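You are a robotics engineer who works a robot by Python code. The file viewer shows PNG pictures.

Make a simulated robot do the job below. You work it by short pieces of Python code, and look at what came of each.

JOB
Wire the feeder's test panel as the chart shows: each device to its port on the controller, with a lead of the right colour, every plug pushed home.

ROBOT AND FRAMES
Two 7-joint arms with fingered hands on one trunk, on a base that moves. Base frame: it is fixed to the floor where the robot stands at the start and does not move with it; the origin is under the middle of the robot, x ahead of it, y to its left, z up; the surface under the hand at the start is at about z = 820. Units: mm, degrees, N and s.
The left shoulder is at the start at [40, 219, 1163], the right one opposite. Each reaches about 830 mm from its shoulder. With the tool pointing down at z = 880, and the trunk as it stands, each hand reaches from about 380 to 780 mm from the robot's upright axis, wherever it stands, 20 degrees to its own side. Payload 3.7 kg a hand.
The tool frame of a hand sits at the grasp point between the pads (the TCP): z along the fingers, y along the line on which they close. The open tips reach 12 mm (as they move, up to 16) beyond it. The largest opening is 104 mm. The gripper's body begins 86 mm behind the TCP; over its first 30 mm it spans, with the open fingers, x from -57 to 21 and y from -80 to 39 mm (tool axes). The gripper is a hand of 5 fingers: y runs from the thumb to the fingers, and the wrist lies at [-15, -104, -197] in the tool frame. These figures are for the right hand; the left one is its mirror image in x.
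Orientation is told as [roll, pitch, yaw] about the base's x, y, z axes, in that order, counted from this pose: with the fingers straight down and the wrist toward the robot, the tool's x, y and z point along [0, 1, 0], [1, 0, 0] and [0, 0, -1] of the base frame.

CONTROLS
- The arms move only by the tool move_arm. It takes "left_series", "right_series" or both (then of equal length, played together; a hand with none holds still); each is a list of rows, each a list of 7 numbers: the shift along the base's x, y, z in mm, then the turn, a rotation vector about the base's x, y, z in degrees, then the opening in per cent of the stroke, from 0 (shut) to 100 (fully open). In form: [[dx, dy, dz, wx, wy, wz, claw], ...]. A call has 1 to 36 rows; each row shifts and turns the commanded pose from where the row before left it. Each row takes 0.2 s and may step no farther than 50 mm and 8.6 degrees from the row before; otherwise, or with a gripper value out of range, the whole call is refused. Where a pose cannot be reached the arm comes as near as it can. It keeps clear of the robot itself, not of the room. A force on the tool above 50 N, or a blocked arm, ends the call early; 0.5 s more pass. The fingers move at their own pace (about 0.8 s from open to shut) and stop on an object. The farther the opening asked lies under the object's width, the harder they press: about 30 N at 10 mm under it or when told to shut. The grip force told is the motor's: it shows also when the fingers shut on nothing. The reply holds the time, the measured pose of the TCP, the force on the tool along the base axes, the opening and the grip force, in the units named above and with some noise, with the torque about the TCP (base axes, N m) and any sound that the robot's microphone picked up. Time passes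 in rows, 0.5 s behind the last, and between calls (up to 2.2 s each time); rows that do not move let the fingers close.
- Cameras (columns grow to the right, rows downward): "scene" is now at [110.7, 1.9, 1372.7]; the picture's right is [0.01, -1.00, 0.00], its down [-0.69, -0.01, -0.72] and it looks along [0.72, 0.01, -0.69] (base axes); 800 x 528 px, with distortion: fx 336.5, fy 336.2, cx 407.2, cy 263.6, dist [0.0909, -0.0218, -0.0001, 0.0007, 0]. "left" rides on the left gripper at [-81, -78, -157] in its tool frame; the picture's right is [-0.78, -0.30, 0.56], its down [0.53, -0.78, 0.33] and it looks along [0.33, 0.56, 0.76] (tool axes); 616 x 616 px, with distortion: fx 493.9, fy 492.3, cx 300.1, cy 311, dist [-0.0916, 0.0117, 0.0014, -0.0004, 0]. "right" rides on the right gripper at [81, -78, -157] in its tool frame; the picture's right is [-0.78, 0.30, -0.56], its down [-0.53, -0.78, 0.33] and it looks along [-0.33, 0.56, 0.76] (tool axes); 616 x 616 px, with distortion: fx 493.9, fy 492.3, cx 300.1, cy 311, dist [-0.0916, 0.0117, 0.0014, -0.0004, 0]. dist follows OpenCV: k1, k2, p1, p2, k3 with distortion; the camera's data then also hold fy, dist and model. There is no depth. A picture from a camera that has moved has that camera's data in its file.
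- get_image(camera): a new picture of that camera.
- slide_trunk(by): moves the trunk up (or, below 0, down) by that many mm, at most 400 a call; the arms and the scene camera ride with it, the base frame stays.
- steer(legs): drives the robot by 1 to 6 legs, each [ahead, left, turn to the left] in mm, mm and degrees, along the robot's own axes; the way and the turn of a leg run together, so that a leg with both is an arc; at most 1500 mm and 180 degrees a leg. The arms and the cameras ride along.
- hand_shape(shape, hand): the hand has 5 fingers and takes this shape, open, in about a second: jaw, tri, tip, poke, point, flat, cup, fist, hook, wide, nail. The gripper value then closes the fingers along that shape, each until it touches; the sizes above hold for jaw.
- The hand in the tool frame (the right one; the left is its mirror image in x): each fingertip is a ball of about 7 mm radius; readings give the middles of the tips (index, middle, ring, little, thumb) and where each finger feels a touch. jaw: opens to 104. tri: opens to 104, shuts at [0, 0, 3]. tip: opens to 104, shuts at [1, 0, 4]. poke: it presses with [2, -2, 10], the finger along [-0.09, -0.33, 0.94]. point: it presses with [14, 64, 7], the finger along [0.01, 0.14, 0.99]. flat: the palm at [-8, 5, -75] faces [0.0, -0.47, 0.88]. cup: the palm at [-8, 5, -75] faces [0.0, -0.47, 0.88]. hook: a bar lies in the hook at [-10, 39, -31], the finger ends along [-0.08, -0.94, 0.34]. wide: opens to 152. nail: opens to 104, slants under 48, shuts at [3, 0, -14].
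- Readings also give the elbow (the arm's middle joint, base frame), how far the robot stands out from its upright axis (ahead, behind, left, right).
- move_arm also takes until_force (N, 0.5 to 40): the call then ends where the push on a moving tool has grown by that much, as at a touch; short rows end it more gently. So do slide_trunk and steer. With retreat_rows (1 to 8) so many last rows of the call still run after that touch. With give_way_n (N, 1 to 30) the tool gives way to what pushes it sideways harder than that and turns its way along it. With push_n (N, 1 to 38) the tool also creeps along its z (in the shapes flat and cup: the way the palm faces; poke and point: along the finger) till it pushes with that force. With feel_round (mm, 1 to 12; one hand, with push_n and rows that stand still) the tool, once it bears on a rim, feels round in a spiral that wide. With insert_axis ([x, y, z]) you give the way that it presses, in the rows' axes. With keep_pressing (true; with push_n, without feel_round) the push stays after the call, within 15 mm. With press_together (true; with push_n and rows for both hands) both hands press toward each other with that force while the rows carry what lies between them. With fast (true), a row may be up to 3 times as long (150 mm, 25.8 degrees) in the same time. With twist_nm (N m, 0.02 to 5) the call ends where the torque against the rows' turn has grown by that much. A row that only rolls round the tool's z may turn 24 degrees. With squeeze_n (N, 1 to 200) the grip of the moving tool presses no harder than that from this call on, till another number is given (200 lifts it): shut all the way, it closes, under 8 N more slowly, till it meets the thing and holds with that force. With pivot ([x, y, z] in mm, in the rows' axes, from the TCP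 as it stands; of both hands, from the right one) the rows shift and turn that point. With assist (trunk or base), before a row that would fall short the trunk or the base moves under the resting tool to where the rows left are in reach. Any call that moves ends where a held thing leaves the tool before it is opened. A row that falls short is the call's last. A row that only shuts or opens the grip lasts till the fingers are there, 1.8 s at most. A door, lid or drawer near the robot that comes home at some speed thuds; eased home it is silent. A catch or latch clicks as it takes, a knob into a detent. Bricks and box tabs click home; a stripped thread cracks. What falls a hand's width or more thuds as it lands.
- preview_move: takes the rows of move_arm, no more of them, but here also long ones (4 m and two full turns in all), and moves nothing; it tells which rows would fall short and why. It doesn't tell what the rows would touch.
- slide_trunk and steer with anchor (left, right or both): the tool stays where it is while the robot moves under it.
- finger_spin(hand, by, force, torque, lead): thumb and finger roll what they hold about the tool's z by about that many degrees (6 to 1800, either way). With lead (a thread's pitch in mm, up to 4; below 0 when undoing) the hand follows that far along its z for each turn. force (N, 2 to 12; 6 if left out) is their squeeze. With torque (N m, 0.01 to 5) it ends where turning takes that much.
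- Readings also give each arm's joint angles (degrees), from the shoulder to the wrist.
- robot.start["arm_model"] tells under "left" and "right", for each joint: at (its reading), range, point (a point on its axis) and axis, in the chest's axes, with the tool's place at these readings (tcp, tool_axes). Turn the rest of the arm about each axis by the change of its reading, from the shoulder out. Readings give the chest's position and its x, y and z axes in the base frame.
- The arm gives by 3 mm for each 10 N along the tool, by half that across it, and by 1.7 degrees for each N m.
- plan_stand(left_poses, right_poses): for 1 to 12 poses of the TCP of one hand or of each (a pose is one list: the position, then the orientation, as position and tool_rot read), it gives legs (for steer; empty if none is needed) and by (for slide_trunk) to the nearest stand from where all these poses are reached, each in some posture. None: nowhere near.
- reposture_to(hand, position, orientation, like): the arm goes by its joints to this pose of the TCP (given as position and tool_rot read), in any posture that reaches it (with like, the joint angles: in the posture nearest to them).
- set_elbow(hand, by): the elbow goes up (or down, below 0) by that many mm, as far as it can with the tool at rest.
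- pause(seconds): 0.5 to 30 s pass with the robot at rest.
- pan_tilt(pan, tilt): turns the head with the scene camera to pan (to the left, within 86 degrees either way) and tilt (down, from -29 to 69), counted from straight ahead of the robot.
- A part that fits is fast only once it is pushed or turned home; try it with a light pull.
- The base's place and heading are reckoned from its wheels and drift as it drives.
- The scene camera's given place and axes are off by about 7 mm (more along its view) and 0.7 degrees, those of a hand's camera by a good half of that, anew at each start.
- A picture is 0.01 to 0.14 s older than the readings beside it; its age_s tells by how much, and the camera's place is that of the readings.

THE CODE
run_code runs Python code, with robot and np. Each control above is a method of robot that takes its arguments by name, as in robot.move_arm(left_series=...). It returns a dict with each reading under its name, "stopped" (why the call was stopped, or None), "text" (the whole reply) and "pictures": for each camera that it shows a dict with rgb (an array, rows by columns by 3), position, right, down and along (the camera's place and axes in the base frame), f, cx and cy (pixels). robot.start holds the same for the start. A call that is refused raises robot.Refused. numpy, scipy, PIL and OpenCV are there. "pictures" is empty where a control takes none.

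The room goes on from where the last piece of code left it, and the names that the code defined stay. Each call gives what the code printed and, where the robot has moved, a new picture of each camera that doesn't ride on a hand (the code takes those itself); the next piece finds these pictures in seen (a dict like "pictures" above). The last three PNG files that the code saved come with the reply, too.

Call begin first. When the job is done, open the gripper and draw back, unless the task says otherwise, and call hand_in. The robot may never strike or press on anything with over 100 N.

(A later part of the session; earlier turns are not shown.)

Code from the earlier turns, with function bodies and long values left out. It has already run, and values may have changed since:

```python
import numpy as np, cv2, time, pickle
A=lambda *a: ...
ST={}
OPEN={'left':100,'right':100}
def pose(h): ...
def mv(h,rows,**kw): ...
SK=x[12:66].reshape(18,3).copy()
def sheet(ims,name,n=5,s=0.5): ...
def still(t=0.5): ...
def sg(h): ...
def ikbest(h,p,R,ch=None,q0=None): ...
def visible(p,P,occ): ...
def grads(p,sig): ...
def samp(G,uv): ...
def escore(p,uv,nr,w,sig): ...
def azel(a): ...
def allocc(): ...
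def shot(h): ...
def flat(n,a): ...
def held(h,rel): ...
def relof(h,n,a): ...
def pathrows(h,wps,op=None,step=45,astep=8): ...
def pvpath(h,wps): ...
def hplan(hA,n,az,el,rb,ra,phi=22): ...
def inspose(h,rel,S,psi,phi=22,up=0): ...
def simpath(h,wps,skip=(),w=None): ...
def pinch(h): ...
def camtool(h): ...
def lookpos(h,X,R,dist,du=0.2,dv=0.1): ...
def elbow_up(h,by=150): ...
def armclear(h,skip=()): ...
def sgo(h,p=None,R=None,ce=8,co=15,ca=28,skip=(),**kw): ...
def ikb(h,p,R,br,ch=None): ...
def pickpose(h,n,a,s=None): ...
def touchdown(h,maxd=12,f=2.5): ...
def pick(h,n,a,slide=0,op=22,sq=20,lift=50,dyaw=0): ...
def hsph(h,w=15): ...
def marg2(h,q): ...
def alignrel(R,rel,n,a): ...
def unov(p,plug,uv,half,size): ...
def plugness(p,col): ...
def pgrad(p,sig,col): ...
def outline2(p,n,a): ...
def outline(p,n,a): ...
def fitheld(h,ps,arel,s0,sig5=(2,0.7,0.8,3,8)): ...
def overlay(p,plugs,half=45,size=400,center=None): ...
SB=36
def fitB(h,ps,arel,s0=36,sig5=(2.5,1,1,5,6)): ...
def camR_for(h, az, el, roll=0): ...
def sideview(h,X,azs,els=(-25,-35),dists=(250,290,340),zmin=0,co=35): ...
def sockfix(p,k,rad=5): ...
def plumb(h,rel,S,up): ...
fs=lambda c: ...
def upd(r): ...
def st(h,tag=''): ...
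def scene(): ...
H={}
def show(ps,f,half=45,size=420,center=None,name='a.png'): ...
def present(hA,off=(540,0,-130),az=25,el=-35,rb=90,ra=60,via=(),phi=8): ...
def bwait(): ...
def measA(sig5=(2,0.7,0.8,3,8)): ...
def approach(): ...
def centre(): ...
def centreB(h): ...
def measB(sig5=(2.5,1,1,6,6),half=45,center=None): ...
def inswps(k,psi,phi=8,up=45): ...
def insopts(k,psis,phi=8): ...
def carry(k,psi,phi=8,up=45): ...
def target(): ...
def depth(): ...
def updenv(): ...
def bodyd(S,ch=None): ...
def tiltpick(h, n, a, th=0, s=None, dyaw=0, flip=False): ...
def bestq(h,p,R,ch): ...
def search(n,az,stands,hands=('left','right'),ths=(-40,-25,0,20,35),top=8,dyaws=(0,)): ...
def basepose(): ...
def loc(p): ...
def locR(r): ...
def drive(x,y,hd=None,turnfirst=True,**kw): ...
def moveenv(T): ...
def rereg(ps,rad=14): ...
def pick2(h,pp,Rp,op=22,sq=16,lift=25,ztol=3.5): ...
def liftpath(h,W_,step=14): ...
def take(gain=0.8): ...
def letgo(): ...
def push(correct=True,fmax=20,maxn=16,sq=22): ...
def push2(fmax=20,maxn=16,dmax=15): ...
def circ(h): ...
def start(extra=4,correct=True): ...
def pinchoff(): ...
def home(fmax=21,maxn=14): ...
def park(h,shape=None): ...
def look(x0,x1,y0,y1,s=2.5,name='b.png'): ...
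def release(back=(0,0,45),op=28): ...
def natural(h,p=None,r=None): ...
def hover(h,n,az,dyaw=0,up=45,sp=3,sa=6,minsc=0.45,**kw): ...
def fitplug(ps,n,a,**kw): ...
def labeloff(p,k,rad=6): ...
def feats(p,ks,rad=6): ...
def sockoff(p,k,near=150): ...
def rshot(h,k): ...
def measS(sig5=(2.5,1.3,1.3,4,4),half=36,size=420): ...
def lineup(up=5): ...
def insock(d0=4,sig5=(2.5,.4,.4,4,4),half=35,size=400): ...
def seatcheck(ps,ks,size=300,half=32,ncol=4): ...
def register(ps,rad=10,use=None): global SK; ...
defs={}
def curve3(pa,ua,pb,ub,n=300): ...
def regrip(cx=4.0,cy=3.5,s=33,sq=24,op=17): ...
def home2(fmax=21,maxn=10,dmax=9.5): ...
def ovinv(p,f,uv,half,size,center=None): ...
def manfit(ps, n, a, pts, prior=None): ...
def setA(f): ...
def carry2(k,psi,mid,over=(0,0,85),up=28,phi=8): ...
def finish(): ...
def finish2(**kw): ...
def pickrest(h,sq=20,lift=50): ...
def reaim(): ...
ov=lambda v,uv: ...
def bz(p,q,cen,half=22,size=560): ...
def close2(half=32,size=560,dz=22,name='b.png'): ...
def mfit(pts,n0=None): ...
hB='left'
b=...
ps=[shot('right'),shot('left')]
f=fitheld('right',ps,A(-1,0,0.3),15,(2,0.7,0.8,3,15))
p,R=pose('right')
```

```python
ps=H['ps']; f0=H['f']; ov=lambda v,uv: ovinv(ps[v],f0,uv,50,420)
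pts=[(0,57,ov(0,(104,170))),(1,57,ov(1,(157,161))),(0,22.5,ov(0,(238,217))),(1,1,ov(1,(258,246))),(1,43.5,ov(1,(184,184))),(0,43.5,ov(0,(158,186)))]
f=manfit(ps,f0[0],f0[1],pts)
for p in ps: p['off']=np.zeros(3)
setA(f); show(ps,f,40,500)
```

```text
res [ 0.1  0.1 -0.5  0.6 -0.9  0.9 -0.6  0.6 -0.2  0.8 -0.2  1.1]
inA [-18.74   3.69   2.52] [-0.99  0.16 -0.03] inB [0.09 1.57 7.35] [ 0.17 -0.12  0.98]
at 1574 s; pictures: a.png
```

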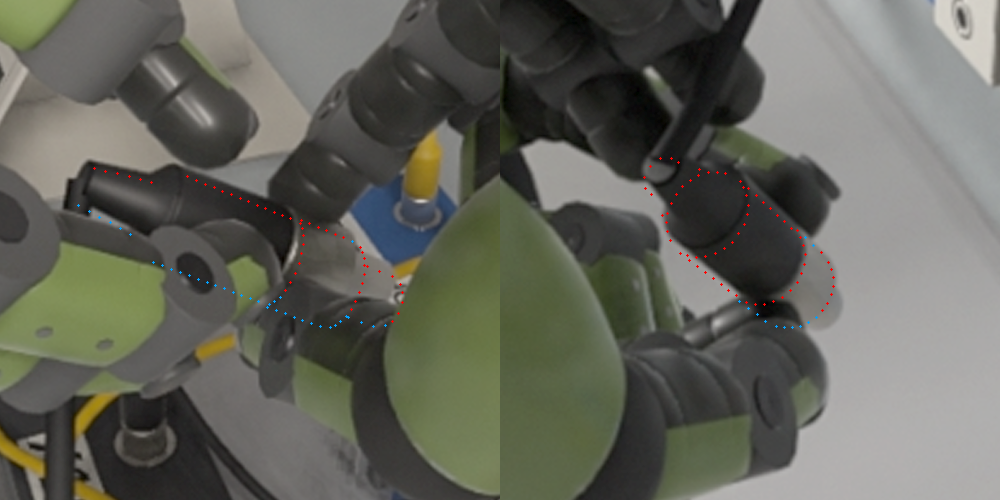

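```python
reaim(); take(); p,R=pose('right'); sgo('right',p+A(-10,-20,0))
for f_ in ['outline','outline2','visible','plugness','pgrad','fitcore']: print(defs[f_][1])
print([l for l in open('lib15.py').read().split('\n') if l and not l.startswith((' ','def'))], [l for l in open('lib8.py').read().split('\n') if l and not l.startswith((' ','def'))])
```

```text
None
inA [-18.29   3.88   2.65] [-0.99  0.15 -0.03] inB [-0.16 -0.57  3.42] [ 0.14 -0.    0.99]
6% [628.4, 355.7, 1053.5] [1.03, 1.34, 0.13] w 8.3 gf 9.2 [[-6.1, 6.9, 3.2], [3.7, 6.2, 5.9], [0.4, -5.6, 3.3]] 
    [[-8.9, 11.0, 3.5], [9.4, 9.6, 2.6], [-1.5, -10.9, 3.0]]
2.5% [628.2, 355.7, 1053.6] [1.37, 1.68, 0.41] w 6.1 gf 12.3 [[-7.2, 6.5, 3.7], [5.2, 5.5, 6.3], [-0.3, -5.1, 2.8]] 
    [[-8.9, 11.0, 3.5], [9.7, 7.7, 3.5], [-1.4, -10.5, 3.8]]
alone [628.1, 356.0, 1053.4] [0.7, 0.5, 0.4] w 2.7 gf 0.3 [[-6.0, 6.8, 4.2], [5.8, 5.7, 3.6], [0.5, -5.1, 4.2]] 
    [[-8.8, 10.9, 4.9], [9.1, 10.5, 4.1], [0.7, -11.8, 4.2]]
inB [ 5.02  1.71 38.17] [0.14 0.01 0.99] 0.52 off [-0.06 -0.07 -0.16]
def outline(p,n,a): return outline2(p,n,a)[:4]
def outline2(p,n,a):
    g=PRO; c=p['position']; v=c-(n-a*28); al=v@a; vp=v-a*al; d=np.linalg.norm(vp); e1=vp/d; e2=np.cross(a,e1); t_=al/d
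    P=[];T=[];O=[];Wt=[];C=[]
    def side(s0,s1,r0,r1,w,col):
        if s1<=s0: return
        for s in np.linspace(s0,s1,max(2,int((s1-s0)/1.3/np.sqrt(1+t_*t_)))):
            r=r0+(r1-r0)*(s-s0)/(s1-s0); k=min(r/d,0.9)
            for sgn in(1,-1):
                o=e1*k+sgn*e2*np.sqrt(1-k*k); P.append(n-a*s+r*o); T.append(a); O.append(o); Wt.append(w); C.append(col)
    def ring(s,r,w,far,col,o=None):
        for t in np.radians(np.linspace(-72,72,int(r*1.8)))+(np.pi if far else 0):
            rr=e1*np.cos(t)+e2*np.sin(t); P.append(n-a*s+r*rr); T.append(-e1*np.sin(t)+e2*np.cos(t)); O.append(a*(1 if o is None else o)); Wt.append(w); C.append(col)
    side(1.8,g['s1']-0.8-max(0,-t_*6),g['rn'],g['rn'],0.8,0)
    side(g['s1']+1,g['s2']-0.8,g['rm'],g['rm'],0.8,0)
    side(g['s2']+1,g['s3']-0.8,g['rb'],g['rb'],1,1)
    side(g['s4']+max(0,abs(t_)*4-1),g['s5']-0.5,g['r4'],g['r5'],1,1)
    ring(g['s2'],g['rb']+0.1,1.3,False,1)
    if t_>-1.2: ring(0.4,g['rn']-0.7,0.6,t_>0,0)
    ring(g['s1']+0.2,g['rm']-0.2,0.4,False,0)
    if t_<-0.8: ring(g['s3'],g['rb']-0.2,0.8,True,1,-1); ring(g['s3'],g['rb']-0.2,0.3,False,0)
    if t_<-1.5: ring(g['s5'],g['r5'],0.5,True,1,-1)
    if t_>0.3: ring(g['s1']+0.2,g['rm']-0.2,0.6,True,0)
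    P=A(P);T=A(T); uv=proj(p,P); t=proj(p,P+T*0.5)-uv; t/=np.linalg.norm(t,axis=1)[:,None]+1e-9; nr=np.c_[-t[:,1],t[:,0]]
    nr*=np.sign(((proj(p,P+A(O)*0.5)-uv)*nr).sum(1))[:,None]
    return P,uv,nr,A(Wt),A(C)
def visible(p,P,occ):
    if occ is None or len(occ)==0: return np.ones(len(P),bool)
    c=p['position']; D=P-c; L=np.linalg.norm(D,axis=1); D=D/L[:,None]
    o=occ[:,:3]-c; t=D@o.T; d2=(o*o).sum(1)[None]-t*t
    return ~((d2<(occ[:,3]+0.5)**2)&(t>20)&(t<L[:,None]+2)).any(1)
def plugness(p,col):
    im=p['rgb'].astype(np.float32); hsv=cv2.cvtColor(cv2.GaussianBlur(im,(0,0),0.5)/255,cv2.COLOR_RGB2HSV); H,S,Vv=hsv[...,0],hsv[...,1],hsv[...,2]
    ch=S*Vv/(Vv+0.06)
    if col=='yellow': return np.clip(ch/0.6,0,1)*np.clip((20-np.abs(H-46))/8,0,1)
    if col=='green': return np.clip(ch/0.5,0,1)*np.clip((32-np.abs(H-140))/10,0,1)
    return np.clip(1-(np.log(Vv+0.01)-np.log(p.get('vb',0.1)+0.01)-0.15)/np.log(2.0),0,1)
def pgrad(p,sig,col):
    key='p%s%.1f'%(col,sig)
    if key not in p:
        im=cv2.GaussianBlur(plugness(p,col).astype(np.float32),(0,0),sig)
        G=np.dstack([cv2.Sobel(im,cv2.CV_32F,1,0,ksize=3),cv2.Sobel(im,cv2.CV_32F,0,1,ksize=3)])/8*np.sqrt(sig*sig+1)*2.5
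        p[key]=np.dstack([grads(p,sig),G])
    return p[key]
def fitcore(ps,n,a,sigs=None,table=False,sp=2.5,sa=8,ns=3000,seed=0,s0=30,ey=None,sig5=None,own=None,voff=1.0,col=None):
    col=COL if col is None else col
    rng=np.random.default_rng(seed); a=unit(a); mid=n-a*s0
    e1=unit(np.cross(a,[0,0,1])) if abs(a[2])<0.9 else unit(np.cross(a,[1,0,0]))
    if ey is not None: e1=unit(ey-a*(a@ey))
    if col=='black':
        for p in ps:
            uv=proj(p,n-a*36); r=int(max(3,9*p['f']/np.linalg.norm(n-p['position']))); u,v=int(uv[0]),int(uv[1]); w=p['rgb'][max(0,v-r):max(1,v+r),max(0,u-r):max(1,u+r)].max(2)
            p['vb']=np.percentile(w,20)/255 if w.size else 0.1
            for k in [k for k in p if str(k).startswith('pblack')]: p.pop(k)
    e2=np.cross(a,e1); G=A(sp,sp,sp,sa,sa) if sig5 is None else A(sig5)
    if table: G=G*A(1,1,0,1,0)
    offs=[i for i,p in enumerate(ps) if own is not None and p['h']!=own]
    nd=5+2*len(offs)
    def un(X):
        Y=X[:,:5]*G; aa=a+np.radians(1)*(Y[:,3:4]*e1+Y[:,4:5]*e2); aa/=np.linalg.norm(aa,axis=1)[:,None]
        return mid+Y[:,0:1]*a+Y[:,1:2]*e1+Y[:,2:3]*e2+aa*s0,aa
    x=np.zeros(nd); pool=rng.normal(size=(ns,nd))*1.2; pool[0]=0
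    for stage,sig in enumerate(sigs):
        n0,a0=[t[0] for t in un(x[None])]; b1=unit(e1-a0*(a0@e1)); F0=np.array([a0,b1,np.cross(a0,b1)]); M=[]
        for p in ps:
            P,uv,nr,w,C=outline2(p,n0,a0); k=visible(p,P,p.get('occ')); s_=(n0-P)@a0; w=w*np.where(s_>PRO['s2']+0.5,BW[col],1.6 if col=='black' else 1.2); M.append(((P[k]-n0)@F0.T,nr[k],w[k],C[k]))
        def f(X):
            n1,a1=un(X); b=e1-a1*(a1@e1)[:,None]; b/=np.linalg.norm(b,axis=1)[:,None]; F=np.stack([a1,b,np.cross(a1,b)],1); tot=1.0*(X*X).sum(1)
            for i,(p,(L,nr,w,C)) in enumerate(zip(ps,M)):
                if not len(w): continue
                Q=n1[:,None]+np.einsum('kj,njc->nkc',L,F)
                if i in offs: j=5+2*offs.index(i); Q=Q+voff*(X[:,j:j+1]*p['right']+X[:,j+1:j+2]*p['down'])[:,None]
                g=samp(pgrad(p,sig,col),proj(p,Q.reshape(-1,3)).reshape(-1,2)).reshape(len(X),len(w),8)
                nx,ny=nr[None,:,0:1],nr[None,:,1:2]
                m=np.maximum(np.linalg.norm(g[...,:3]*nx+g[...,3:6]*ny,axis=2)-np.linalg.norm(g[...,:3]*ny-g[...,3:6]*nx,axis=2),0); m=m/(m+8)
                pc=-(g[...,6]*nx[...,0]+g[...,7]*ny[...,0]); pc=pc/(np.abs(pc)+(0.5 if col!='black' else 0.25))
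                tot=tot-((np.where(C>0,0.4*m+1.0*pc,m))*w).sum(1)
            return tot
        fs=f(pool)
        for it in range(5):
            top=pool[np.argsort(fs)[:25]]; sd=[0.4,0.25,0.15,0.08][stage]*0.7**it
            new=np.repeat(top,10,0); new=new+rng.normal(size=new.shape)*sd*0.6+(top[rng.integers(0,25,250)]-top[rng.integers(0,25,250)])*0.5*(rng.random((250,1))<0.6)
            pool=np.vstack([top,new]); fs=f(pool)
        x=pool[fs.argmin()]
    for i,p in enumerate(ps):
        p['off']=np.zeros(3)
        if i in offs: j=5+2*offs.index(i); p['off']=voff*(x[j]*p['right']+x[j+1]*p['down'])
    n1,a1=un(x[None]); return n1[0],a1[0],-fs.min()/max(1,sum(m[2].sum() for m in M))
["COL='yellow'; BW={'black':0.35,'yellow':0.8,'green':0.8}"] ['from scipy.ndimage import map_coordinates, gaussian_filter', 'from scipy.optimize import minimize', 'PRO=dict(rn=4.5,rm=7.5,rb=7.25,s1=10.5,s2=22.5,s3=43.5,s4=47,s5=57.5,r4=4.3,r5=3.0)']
at 1585 s; pictures: scene, a.png
```

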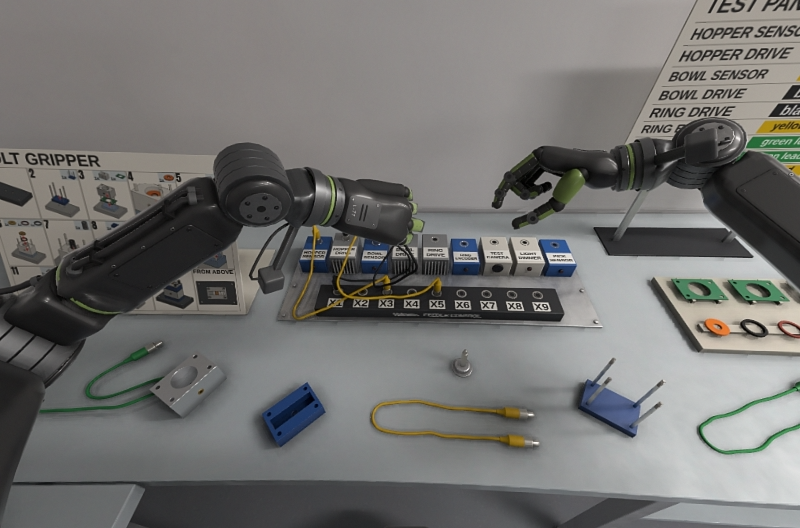

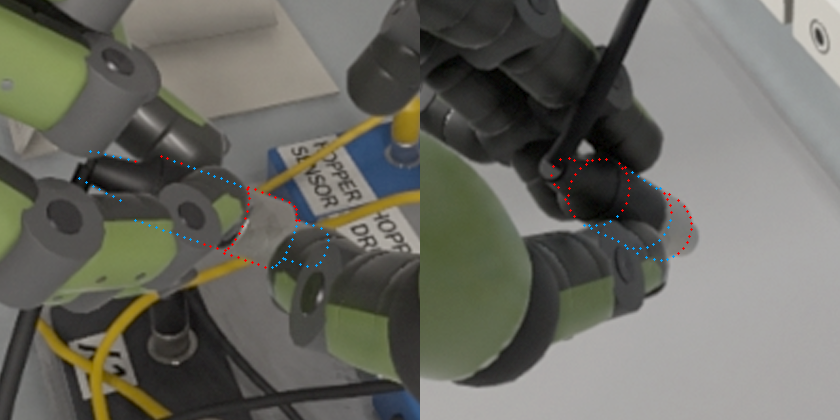

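```python
still(); st('left'); print(A(ST['left_fingertips'])[[0,1,4]])
src=defs['outline2'][1].replace("    if t_>-1.2: ring(0.4,g['rn']-0.7,0.6,t_>0,0)\n","""    if t_>-0.5: ring(0.4,g['rn']-0.7,0.6,t_>0,0)
    elif t_>-2.6:
        for t in np.radians(np.linspace(-80,80,11)):
            if np.hypot(4.4*np.cos(t)+9.5/-t_,4.4*np.sin(t))>g['rm']+0.9:
                rr=e1*np.cos(t)+e2*np.sin(t); P.append(n-a*1.0+4.35*rr); T.append(-e1*np.sin(t)+e2*np.cos(t)); O.append(a); Wt.append(1.1); C.append(0)
""")
assert src!=defs['outline2'][1]; open('lib27.py','a').write('\n'+src+'\n'); exec(src)
ps=H['ps']; f=fitplug(ps,*H['f'][:2],s0=SB,sig5=(2.5,1,1,6,6),own='left'); print(relof('left',*f[:2]),f[2]); show(ps,f,40,500)
```

```text
[628.8, 354.5, 1052.9] [0.17, 0.01, -0.31] w 2.7 gf 0.5 [[-5.8, 7.1, 3.7], [4.5, 5.8, 3.4], [1.5, -5.2, 3.6]] 
[[ -8.8  10.9   4.9]
 [  9.1  10.5   4.1]
 [  0.7 -11.8   4.2]]
(array([ 3.92, -0.06, 36.89]), array([ 0.12, -0.02,  0.99])) 0.5356810828074765
at 1586 s; pictures: scene, a.png
```

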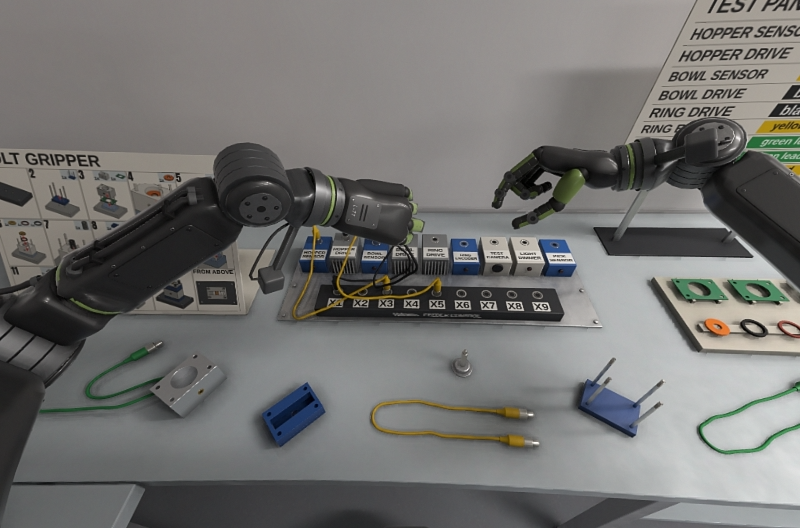

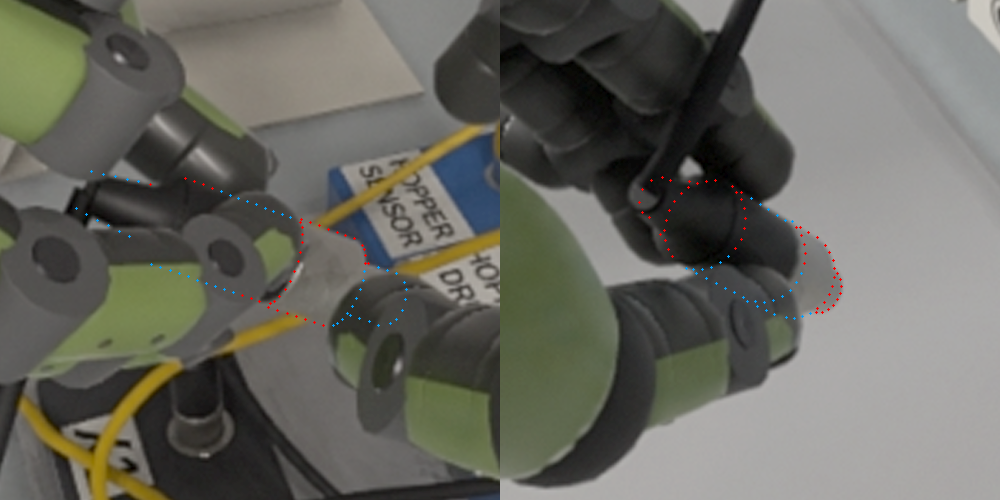

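```python
H['relB']=relof('left',*f[:2]); H['aB']=H['relB'][1]
print(elbow_up('left',120)); st('left')
carry2(10,30,(660,410,1035),up=48)
sideview('right',SK[10]+A(0,0,30),[55,40,70],els=(-35,-25),zmin=935,dists=(290,340,400)); measS(half=65,size=560)
```

```text
126.09999999999991
 [629.3, 354.7, 1052.7] [-1.0, -0.6, -0.4] w 2.7 gf 0.8 [[-5.7, 7.8, 4.1], [4.2, 5.9, 3.5], [0.8, -5.3, 3.8]] 
ok ((np.float64(37.39956597157423), 'plug11'), (np.float64(183.14148291208687), 'card'), np.float64(113.94206436732068))
 [658.9, 432.0, 939.6] [-0.4, 1.6, -0.4] w 2.7 gf 0.8 [[-5.5, 7.0, 3.9], [4.7, 5.7, 4.0], [0.3, -5.5, 3.0]] 
view 340 55 -35 0
reg [-0.85  1.3 ] 5 [-0.51 -0.91] 6 inB [ 1.86 -0.78 38.28] [ 0.03 -0.08  1.  ] 0.53 nose-sock [-1.05 -0.79 46.46] axis [-0.1  -0.05 -0.99]
at 1597 s; pictures: scene, a.png
```

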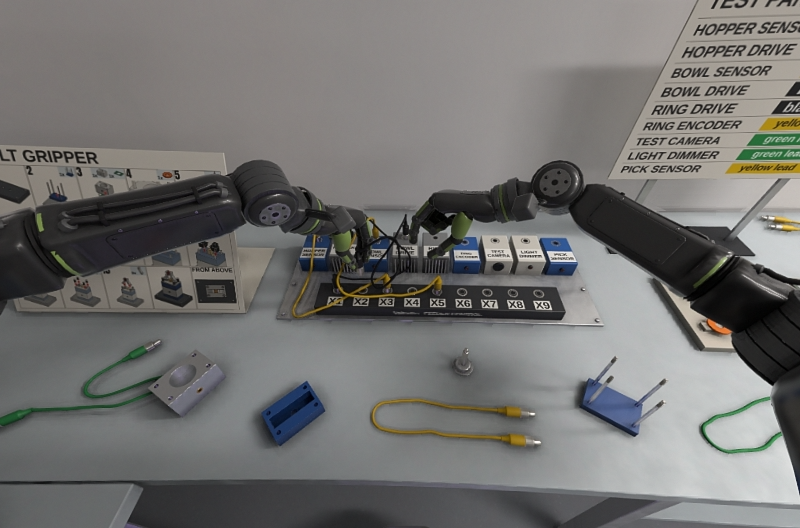

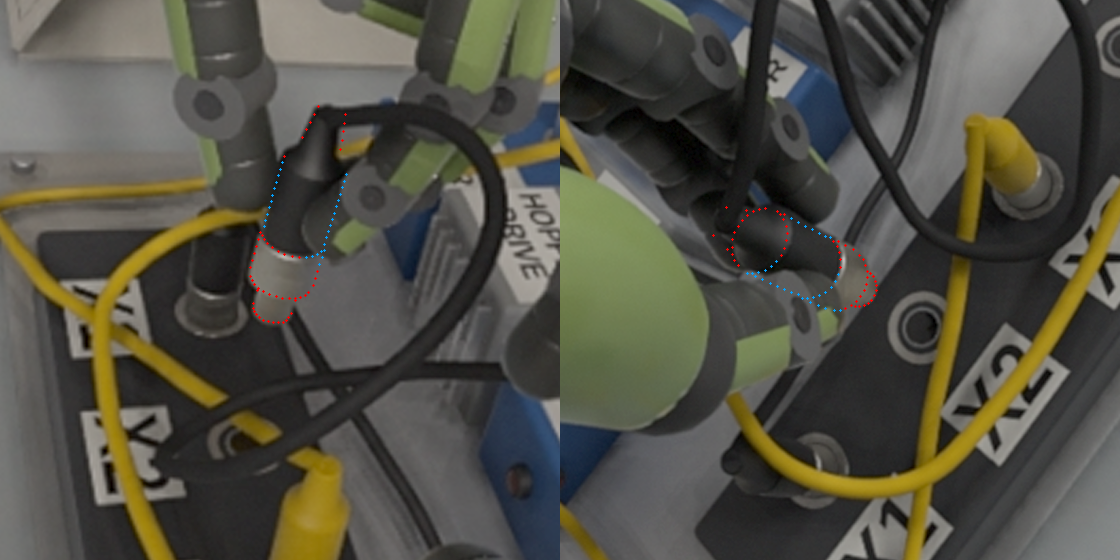

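```python
lineup(up=20); lineup(up=5)
```

```text
reg [-0.84  1.34] 5 [-0.1   0.46] 5 inB [ 2.62 -0.94 36.3 ] [ 0.05 -0.09  0.99] 0.41 nose-sock [-1.34 -1.54 22.57] axis [ 0.    0.02 -1.  ]
 [656.8, 429.7, 913.5] [-0.32, 0.1, -0.16] w 2.7 gf 0.2 [[-4.7, 7.4, 4.4], [5.3, 6.2, 3.6], [0.6, -5.1, 3.9]] 
reg [-0.87  1.3 ] 5 [ 0.27 -0.5 ] 5 inB [ 0.63  0.57 37.86] [-0.   -0.06  1.  ] 0.53 nose-sock [ 0.22 -0.37  3.61] axis [-0.01 -0.05 -1.  ]
 [658.5, 433.0, 895.9] [0.17, -0.24, -0.17] w 2.7 gf 0.2 [[-5.5, 7.0, 3.7], [4.9, 6.6, 2.8], [1.7, -5.0, 4.3]]
at 1601 s; pictures: scene, a.png
```

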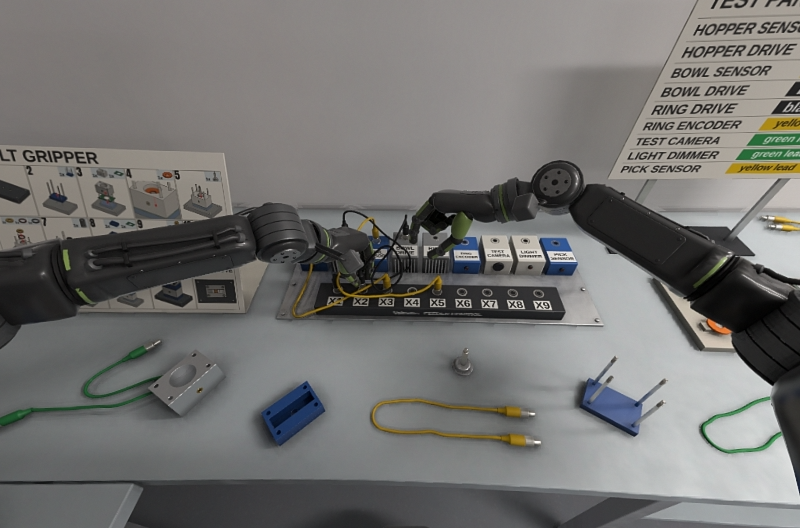

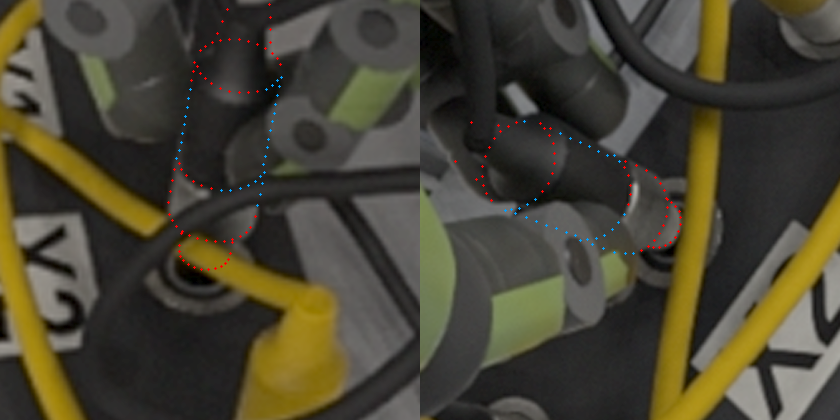

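```python
start(); close2(half=36,dz=25)
```

```text
2.4:[0.2, 0.5, 3.0] 3.9:[0.2, 0.3, 3.5] 6.9:[0.2, 0.2, 3.8] 8.9:[-0.1, -0.0, 3.8]
 [658.8, 433.4, 883.4] [-0.07, -0.01, 3.81] w 2.9 gf 0.5 [[-5.0, 6.5, 4.4], [4.6, 6.3, 3.9], [0.4, -5.3, 4.3]] 
in socket: depth 2.3 axis [-0.02 -0.   -1.  ] 0.33 4 5
at 1606 s; pictures: scene, a.png, b.png
```

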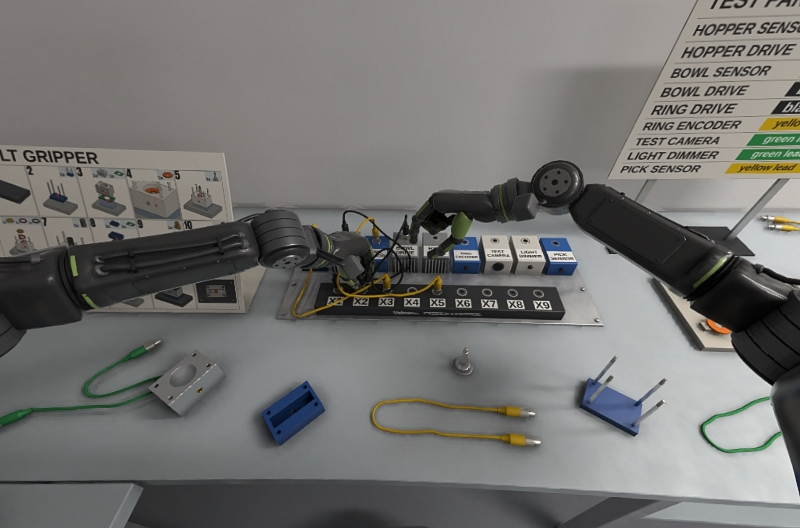

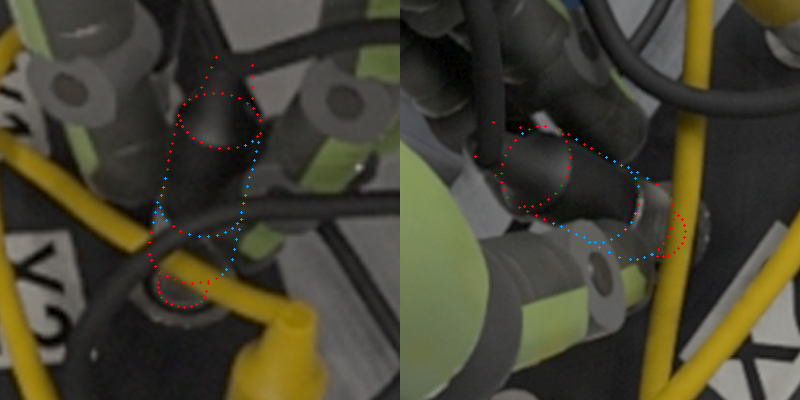

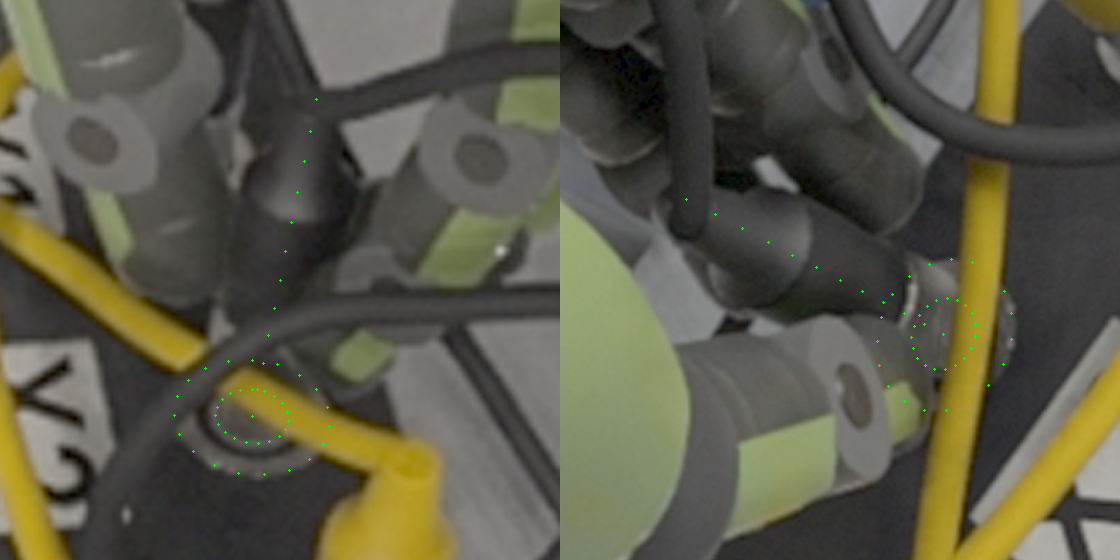

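```python
src='''
def servo(h,tgt,op,tol=1.3,n=3):
    for i in range(n):
        d=A(tgt)-pose(h)[0]
        if np.abs(d).max()<tol: break
        m=int(max(1,np.ceil(np.linalg.norm(d)/5))); g=1 if i==0 else 0.8
        mv(h,[[*(d*g/m),0,0,0,op]]*m+[[0,0,0,0,0,0,op]])
def cage(s=52,op=17,cl=2.0,cy=2.3,cx=0):
    hB=H['hB']; mv(hB,[[0,0,0,0,0,0,op]]*3); p,R=pose(hB)
    tgt=H['S']+A(0,0,s-H['d'])-R@A(cx*sg(hB),cy,3.5)
    servo(hB,A(p[0],p[1],tgt[2]),op,n=1); servo(hB,tgt,op); st(hB,'up'); print('   tgt',tgt)
    mv(hB,[[0,0,0,0,0,0,9]]*2+[[0,0,0,0,0,0,cl]]*2,squeeze_n=25); st(hB,'caged'); print('   ',A(ST[hB+'_fingertips'])[[0,1,4]].tolist())
    close2(half=40,dz=30)
'''
open('lib27.py','a').write(src); exec(src)
H['d']=3.0; cage()
```

```text
up [657.3, 430.8, 908.1] [-0.2, -0.7, 0.0] w 19.6 gf 0.0 [] 
   tgt [658.42 431.68 906.9 ]
caged [657.2, 431.0, 908.5] [0.16, -0.27, 0.0] w 4.7 gf 0.8 [] 
    [[-8.0, 5.2, 1.2], [10.6, 2.7, -0.3], [-0.5, 1.6, -1.5]]
at 1612 s; pictures: scene, b.png
```

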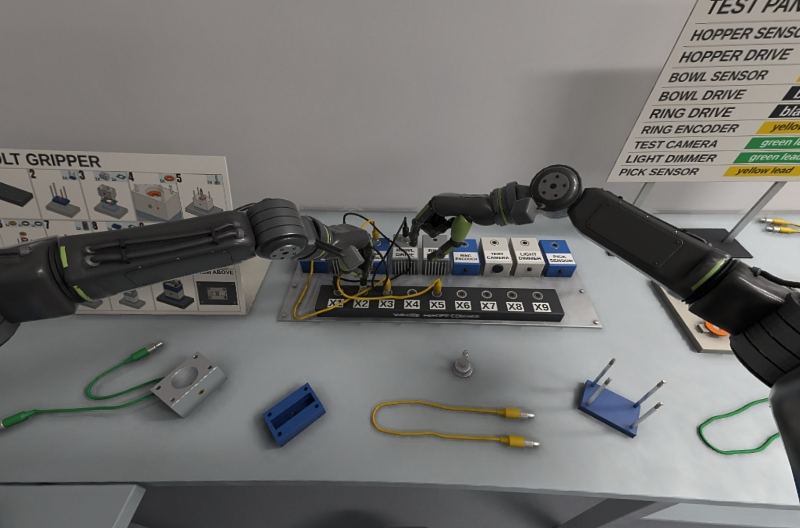

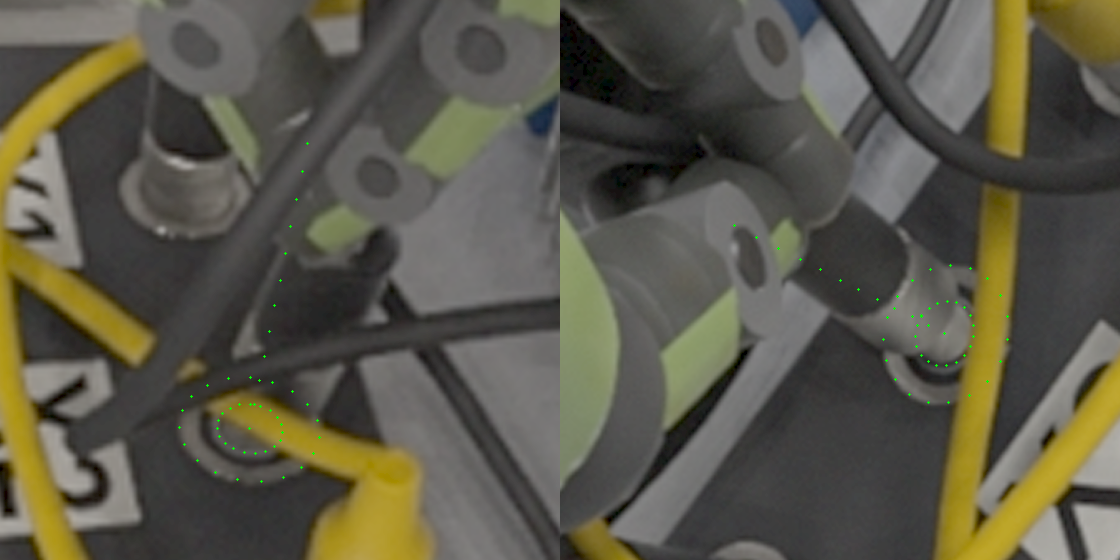

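```python
still(1); st(hB); print(A(ST['left_fingertips'])[[0,1,4]].tolist()); close2(half=55,dz=35,size=620)
```

```text
[658.3, 431.1, 908.5] [0.18, 0.2, 1.61] w 2.8 gf 0.0 [[-4.5, 11.9, 9.4], [2.6, 9.6, 7.3]] 
[[-8.4, 8.8, 3.7], [7.9, 8.1, 2.6], [-0.3, -8.9, 3.0]]
at 1613 s; pictures: scene, b.png
```

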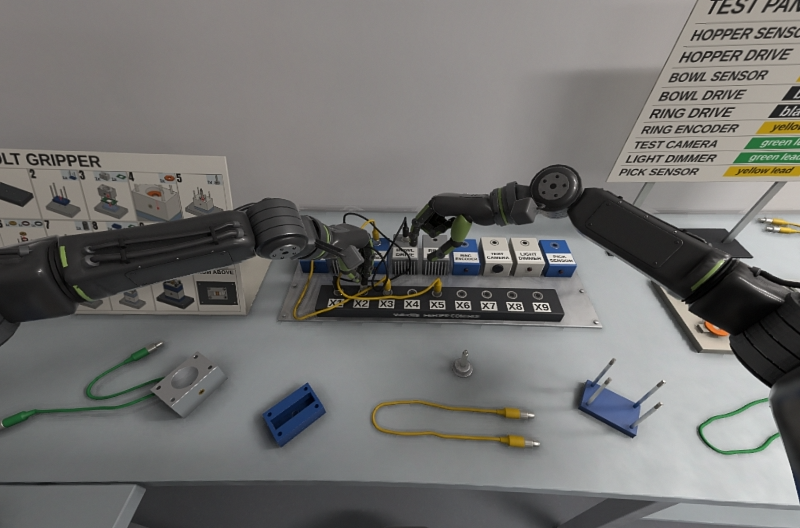

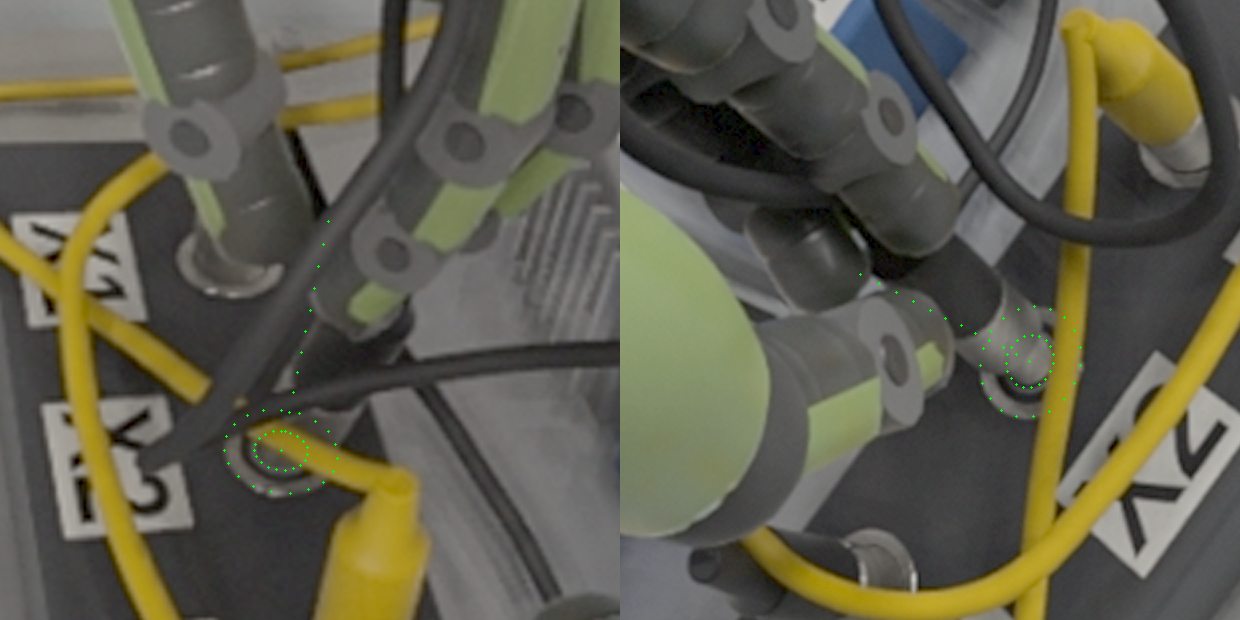

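```python
p,R=pose(hB); T_=p+R@A(-1,11.5,9); print('tail from touch',T_-H['S'],ST['left_tool_rot'])
f=mfit([(1,1.5,1032,362),(1,22.5,972,303),(1,43.5,905,248),(0,43.5,362,335),(0,22.5,325,392)])
```

```text
tail from touch [ 7.57 -6.46 45.9 ] [-2.4, -4.6, -30.2]
res [-0.3 -0.   0.6  0.8  1.4 -0.2  1.  -1.8  0.3  0.6]
nose [ 1.79  0.63 -5.24] axis [-0.14  0.17 -0.98]
at 1613 s; pictures: a.png
```

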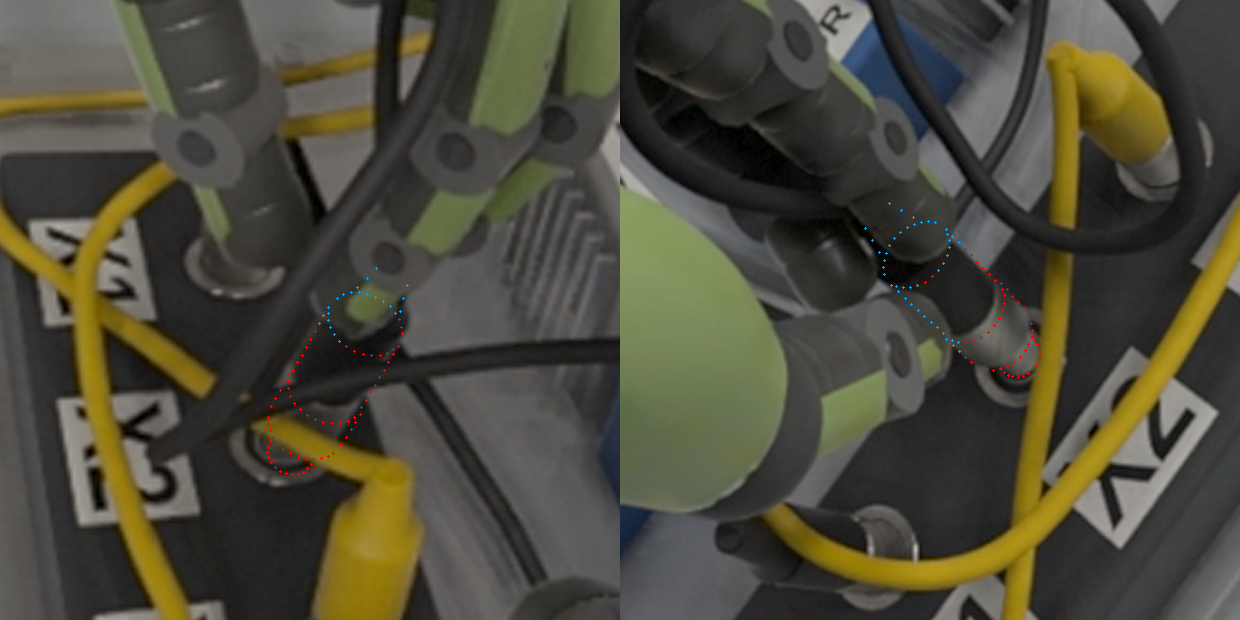

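```python
op=OPEN[hB]
for i in range(3):
    mv(hB,[[-1.25,1.1,0,0,0,0,op]]*2+[[0,0,0,0,0,0,op]]*2); st(hB)
close2(half=55,dz=35,size=620)
```

```text
[658.2, 431.0, 908.8] [0.0, 0.5, 1.5] w 2.7 gf 0.0 [[-5.0, 11.4, 10.6], [2.7, 12.2, 5.9]] stopped in row 1 (left hand): the held thing left the tool; 
 [656.3, 433.6, 910.1] [0.18, -0.13, 2.21] w 3.5 gf 0.0 [[4.0, 11.7, 8.1]] 
 [653.7, 434.3, 910.2] [-0.2, -0.13, 1.18] w 2.4 gf 0.0 [[-4.4, 10.6, 11.8], [1.8, 16.0, 4.1]]
at 1615 s; pictures: scene, b.png
```

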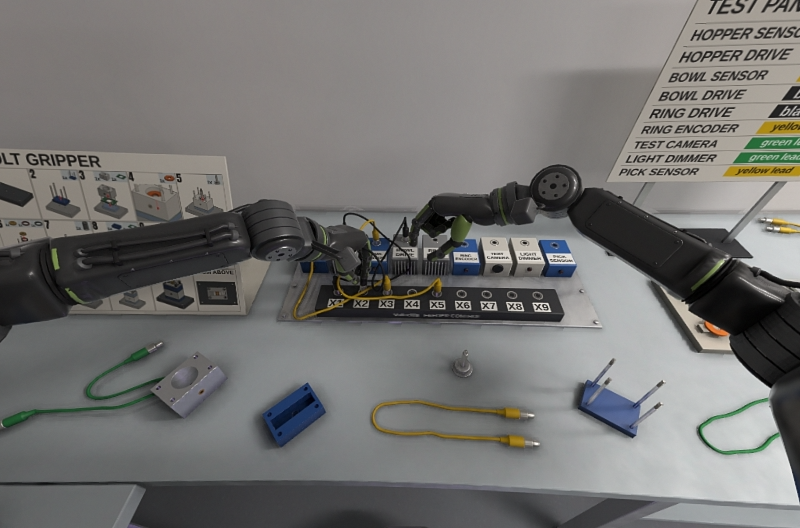

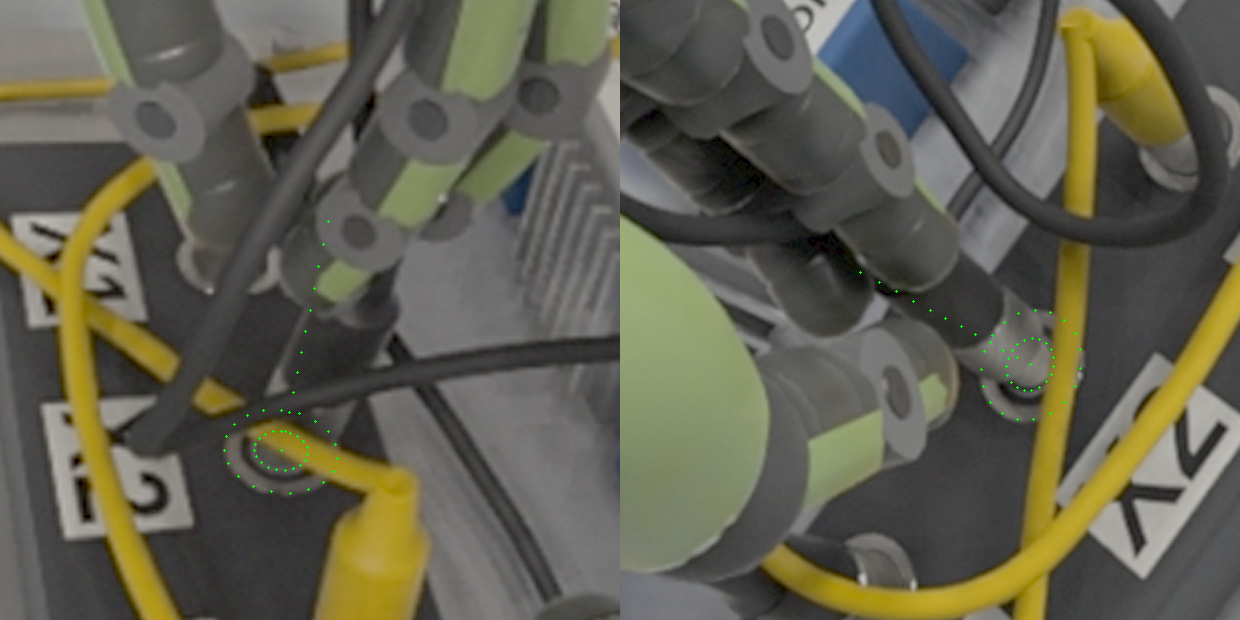

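```python
for i in range(3):
    mv(hB,[[-1.1,0.8,-0.3,0,0,0,op]]*2+[[0,0,0,0,0,0,op]]*2); st(hB)
close2(half=45,dz=30,size=620)
```

```text
[650.7, 436.6, 909.7] [0.09, 0.38, 1.36] w 3.8 gf 0.1 [[-5.1, 8.9, 12.3]] 
 [647.7, 438.5, 910.3] [-0.05, 0.04, 3.09] w 2.1 gf 0.0 [[-5.4, 10.1, 12.0], [3.1, 15.7, 2.6]] 
 [645.1, 440.9, 909.1] [0.07, -0.18, 3.01] w 3.3 gf 0.0 [[-4.8, 10.3, 9.9], [2.6, 13.6, 2.7]]
at 1619 s; pictures: scene, b.png
```

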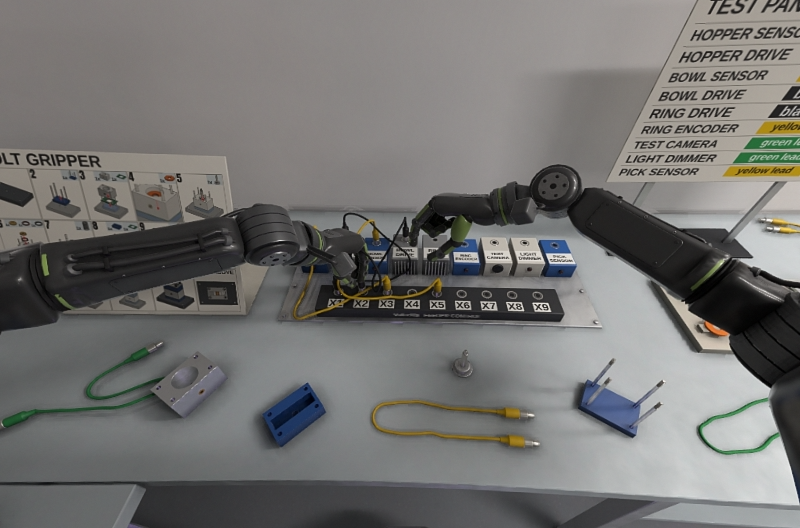

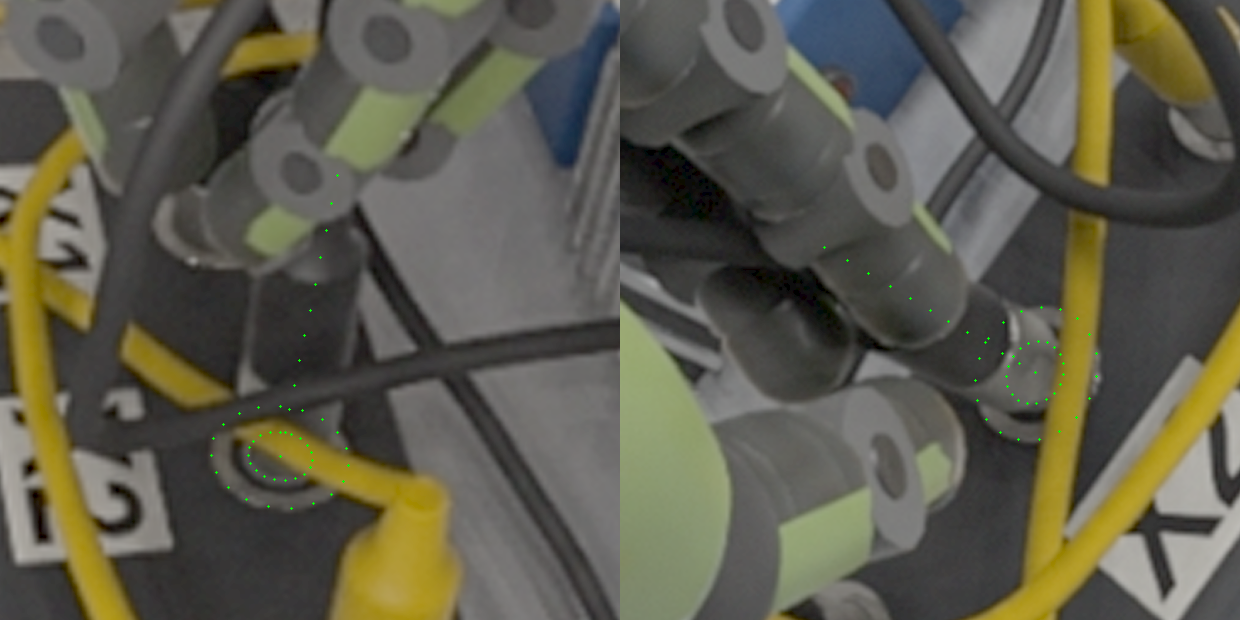

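```python
for i in range(5):
    mv(hB,[[0,0,-0.8,0,0,0,op]]*2+[[0,0,0,0,0,0,op]]*2); st(hB)
    F=A(ST[hB+'_mean force'])
    if F[2]>6.5 or np.hypot(F[0],F[1])>1.5: break
close2(half=45,dz=30,size=620)
```

```text
[646.7, 440.7, 906.1] [-0.63, 0.25, 3.68] w 2.4 gf 0.1 [[-4.0, 9.8, 10.8], [1.9, 13.9, 2.0]] 
 [646.4, 439.5, 906.9] [-0.73, 0.16, 5.41] w 2.8 gf 0.2 [[-5.7, 11.0, 8.8], [1.7, 15.4, 2.1]] 
 [646.6, 439.1, 906.7] [-0.79, 0.08, 6.9] w 2.7 gf 0.1 [[-6.2, 9.8, 10.0], [2.0, 14.6, 2.2]]
at 1623 s; pictures: scene, b.png
```

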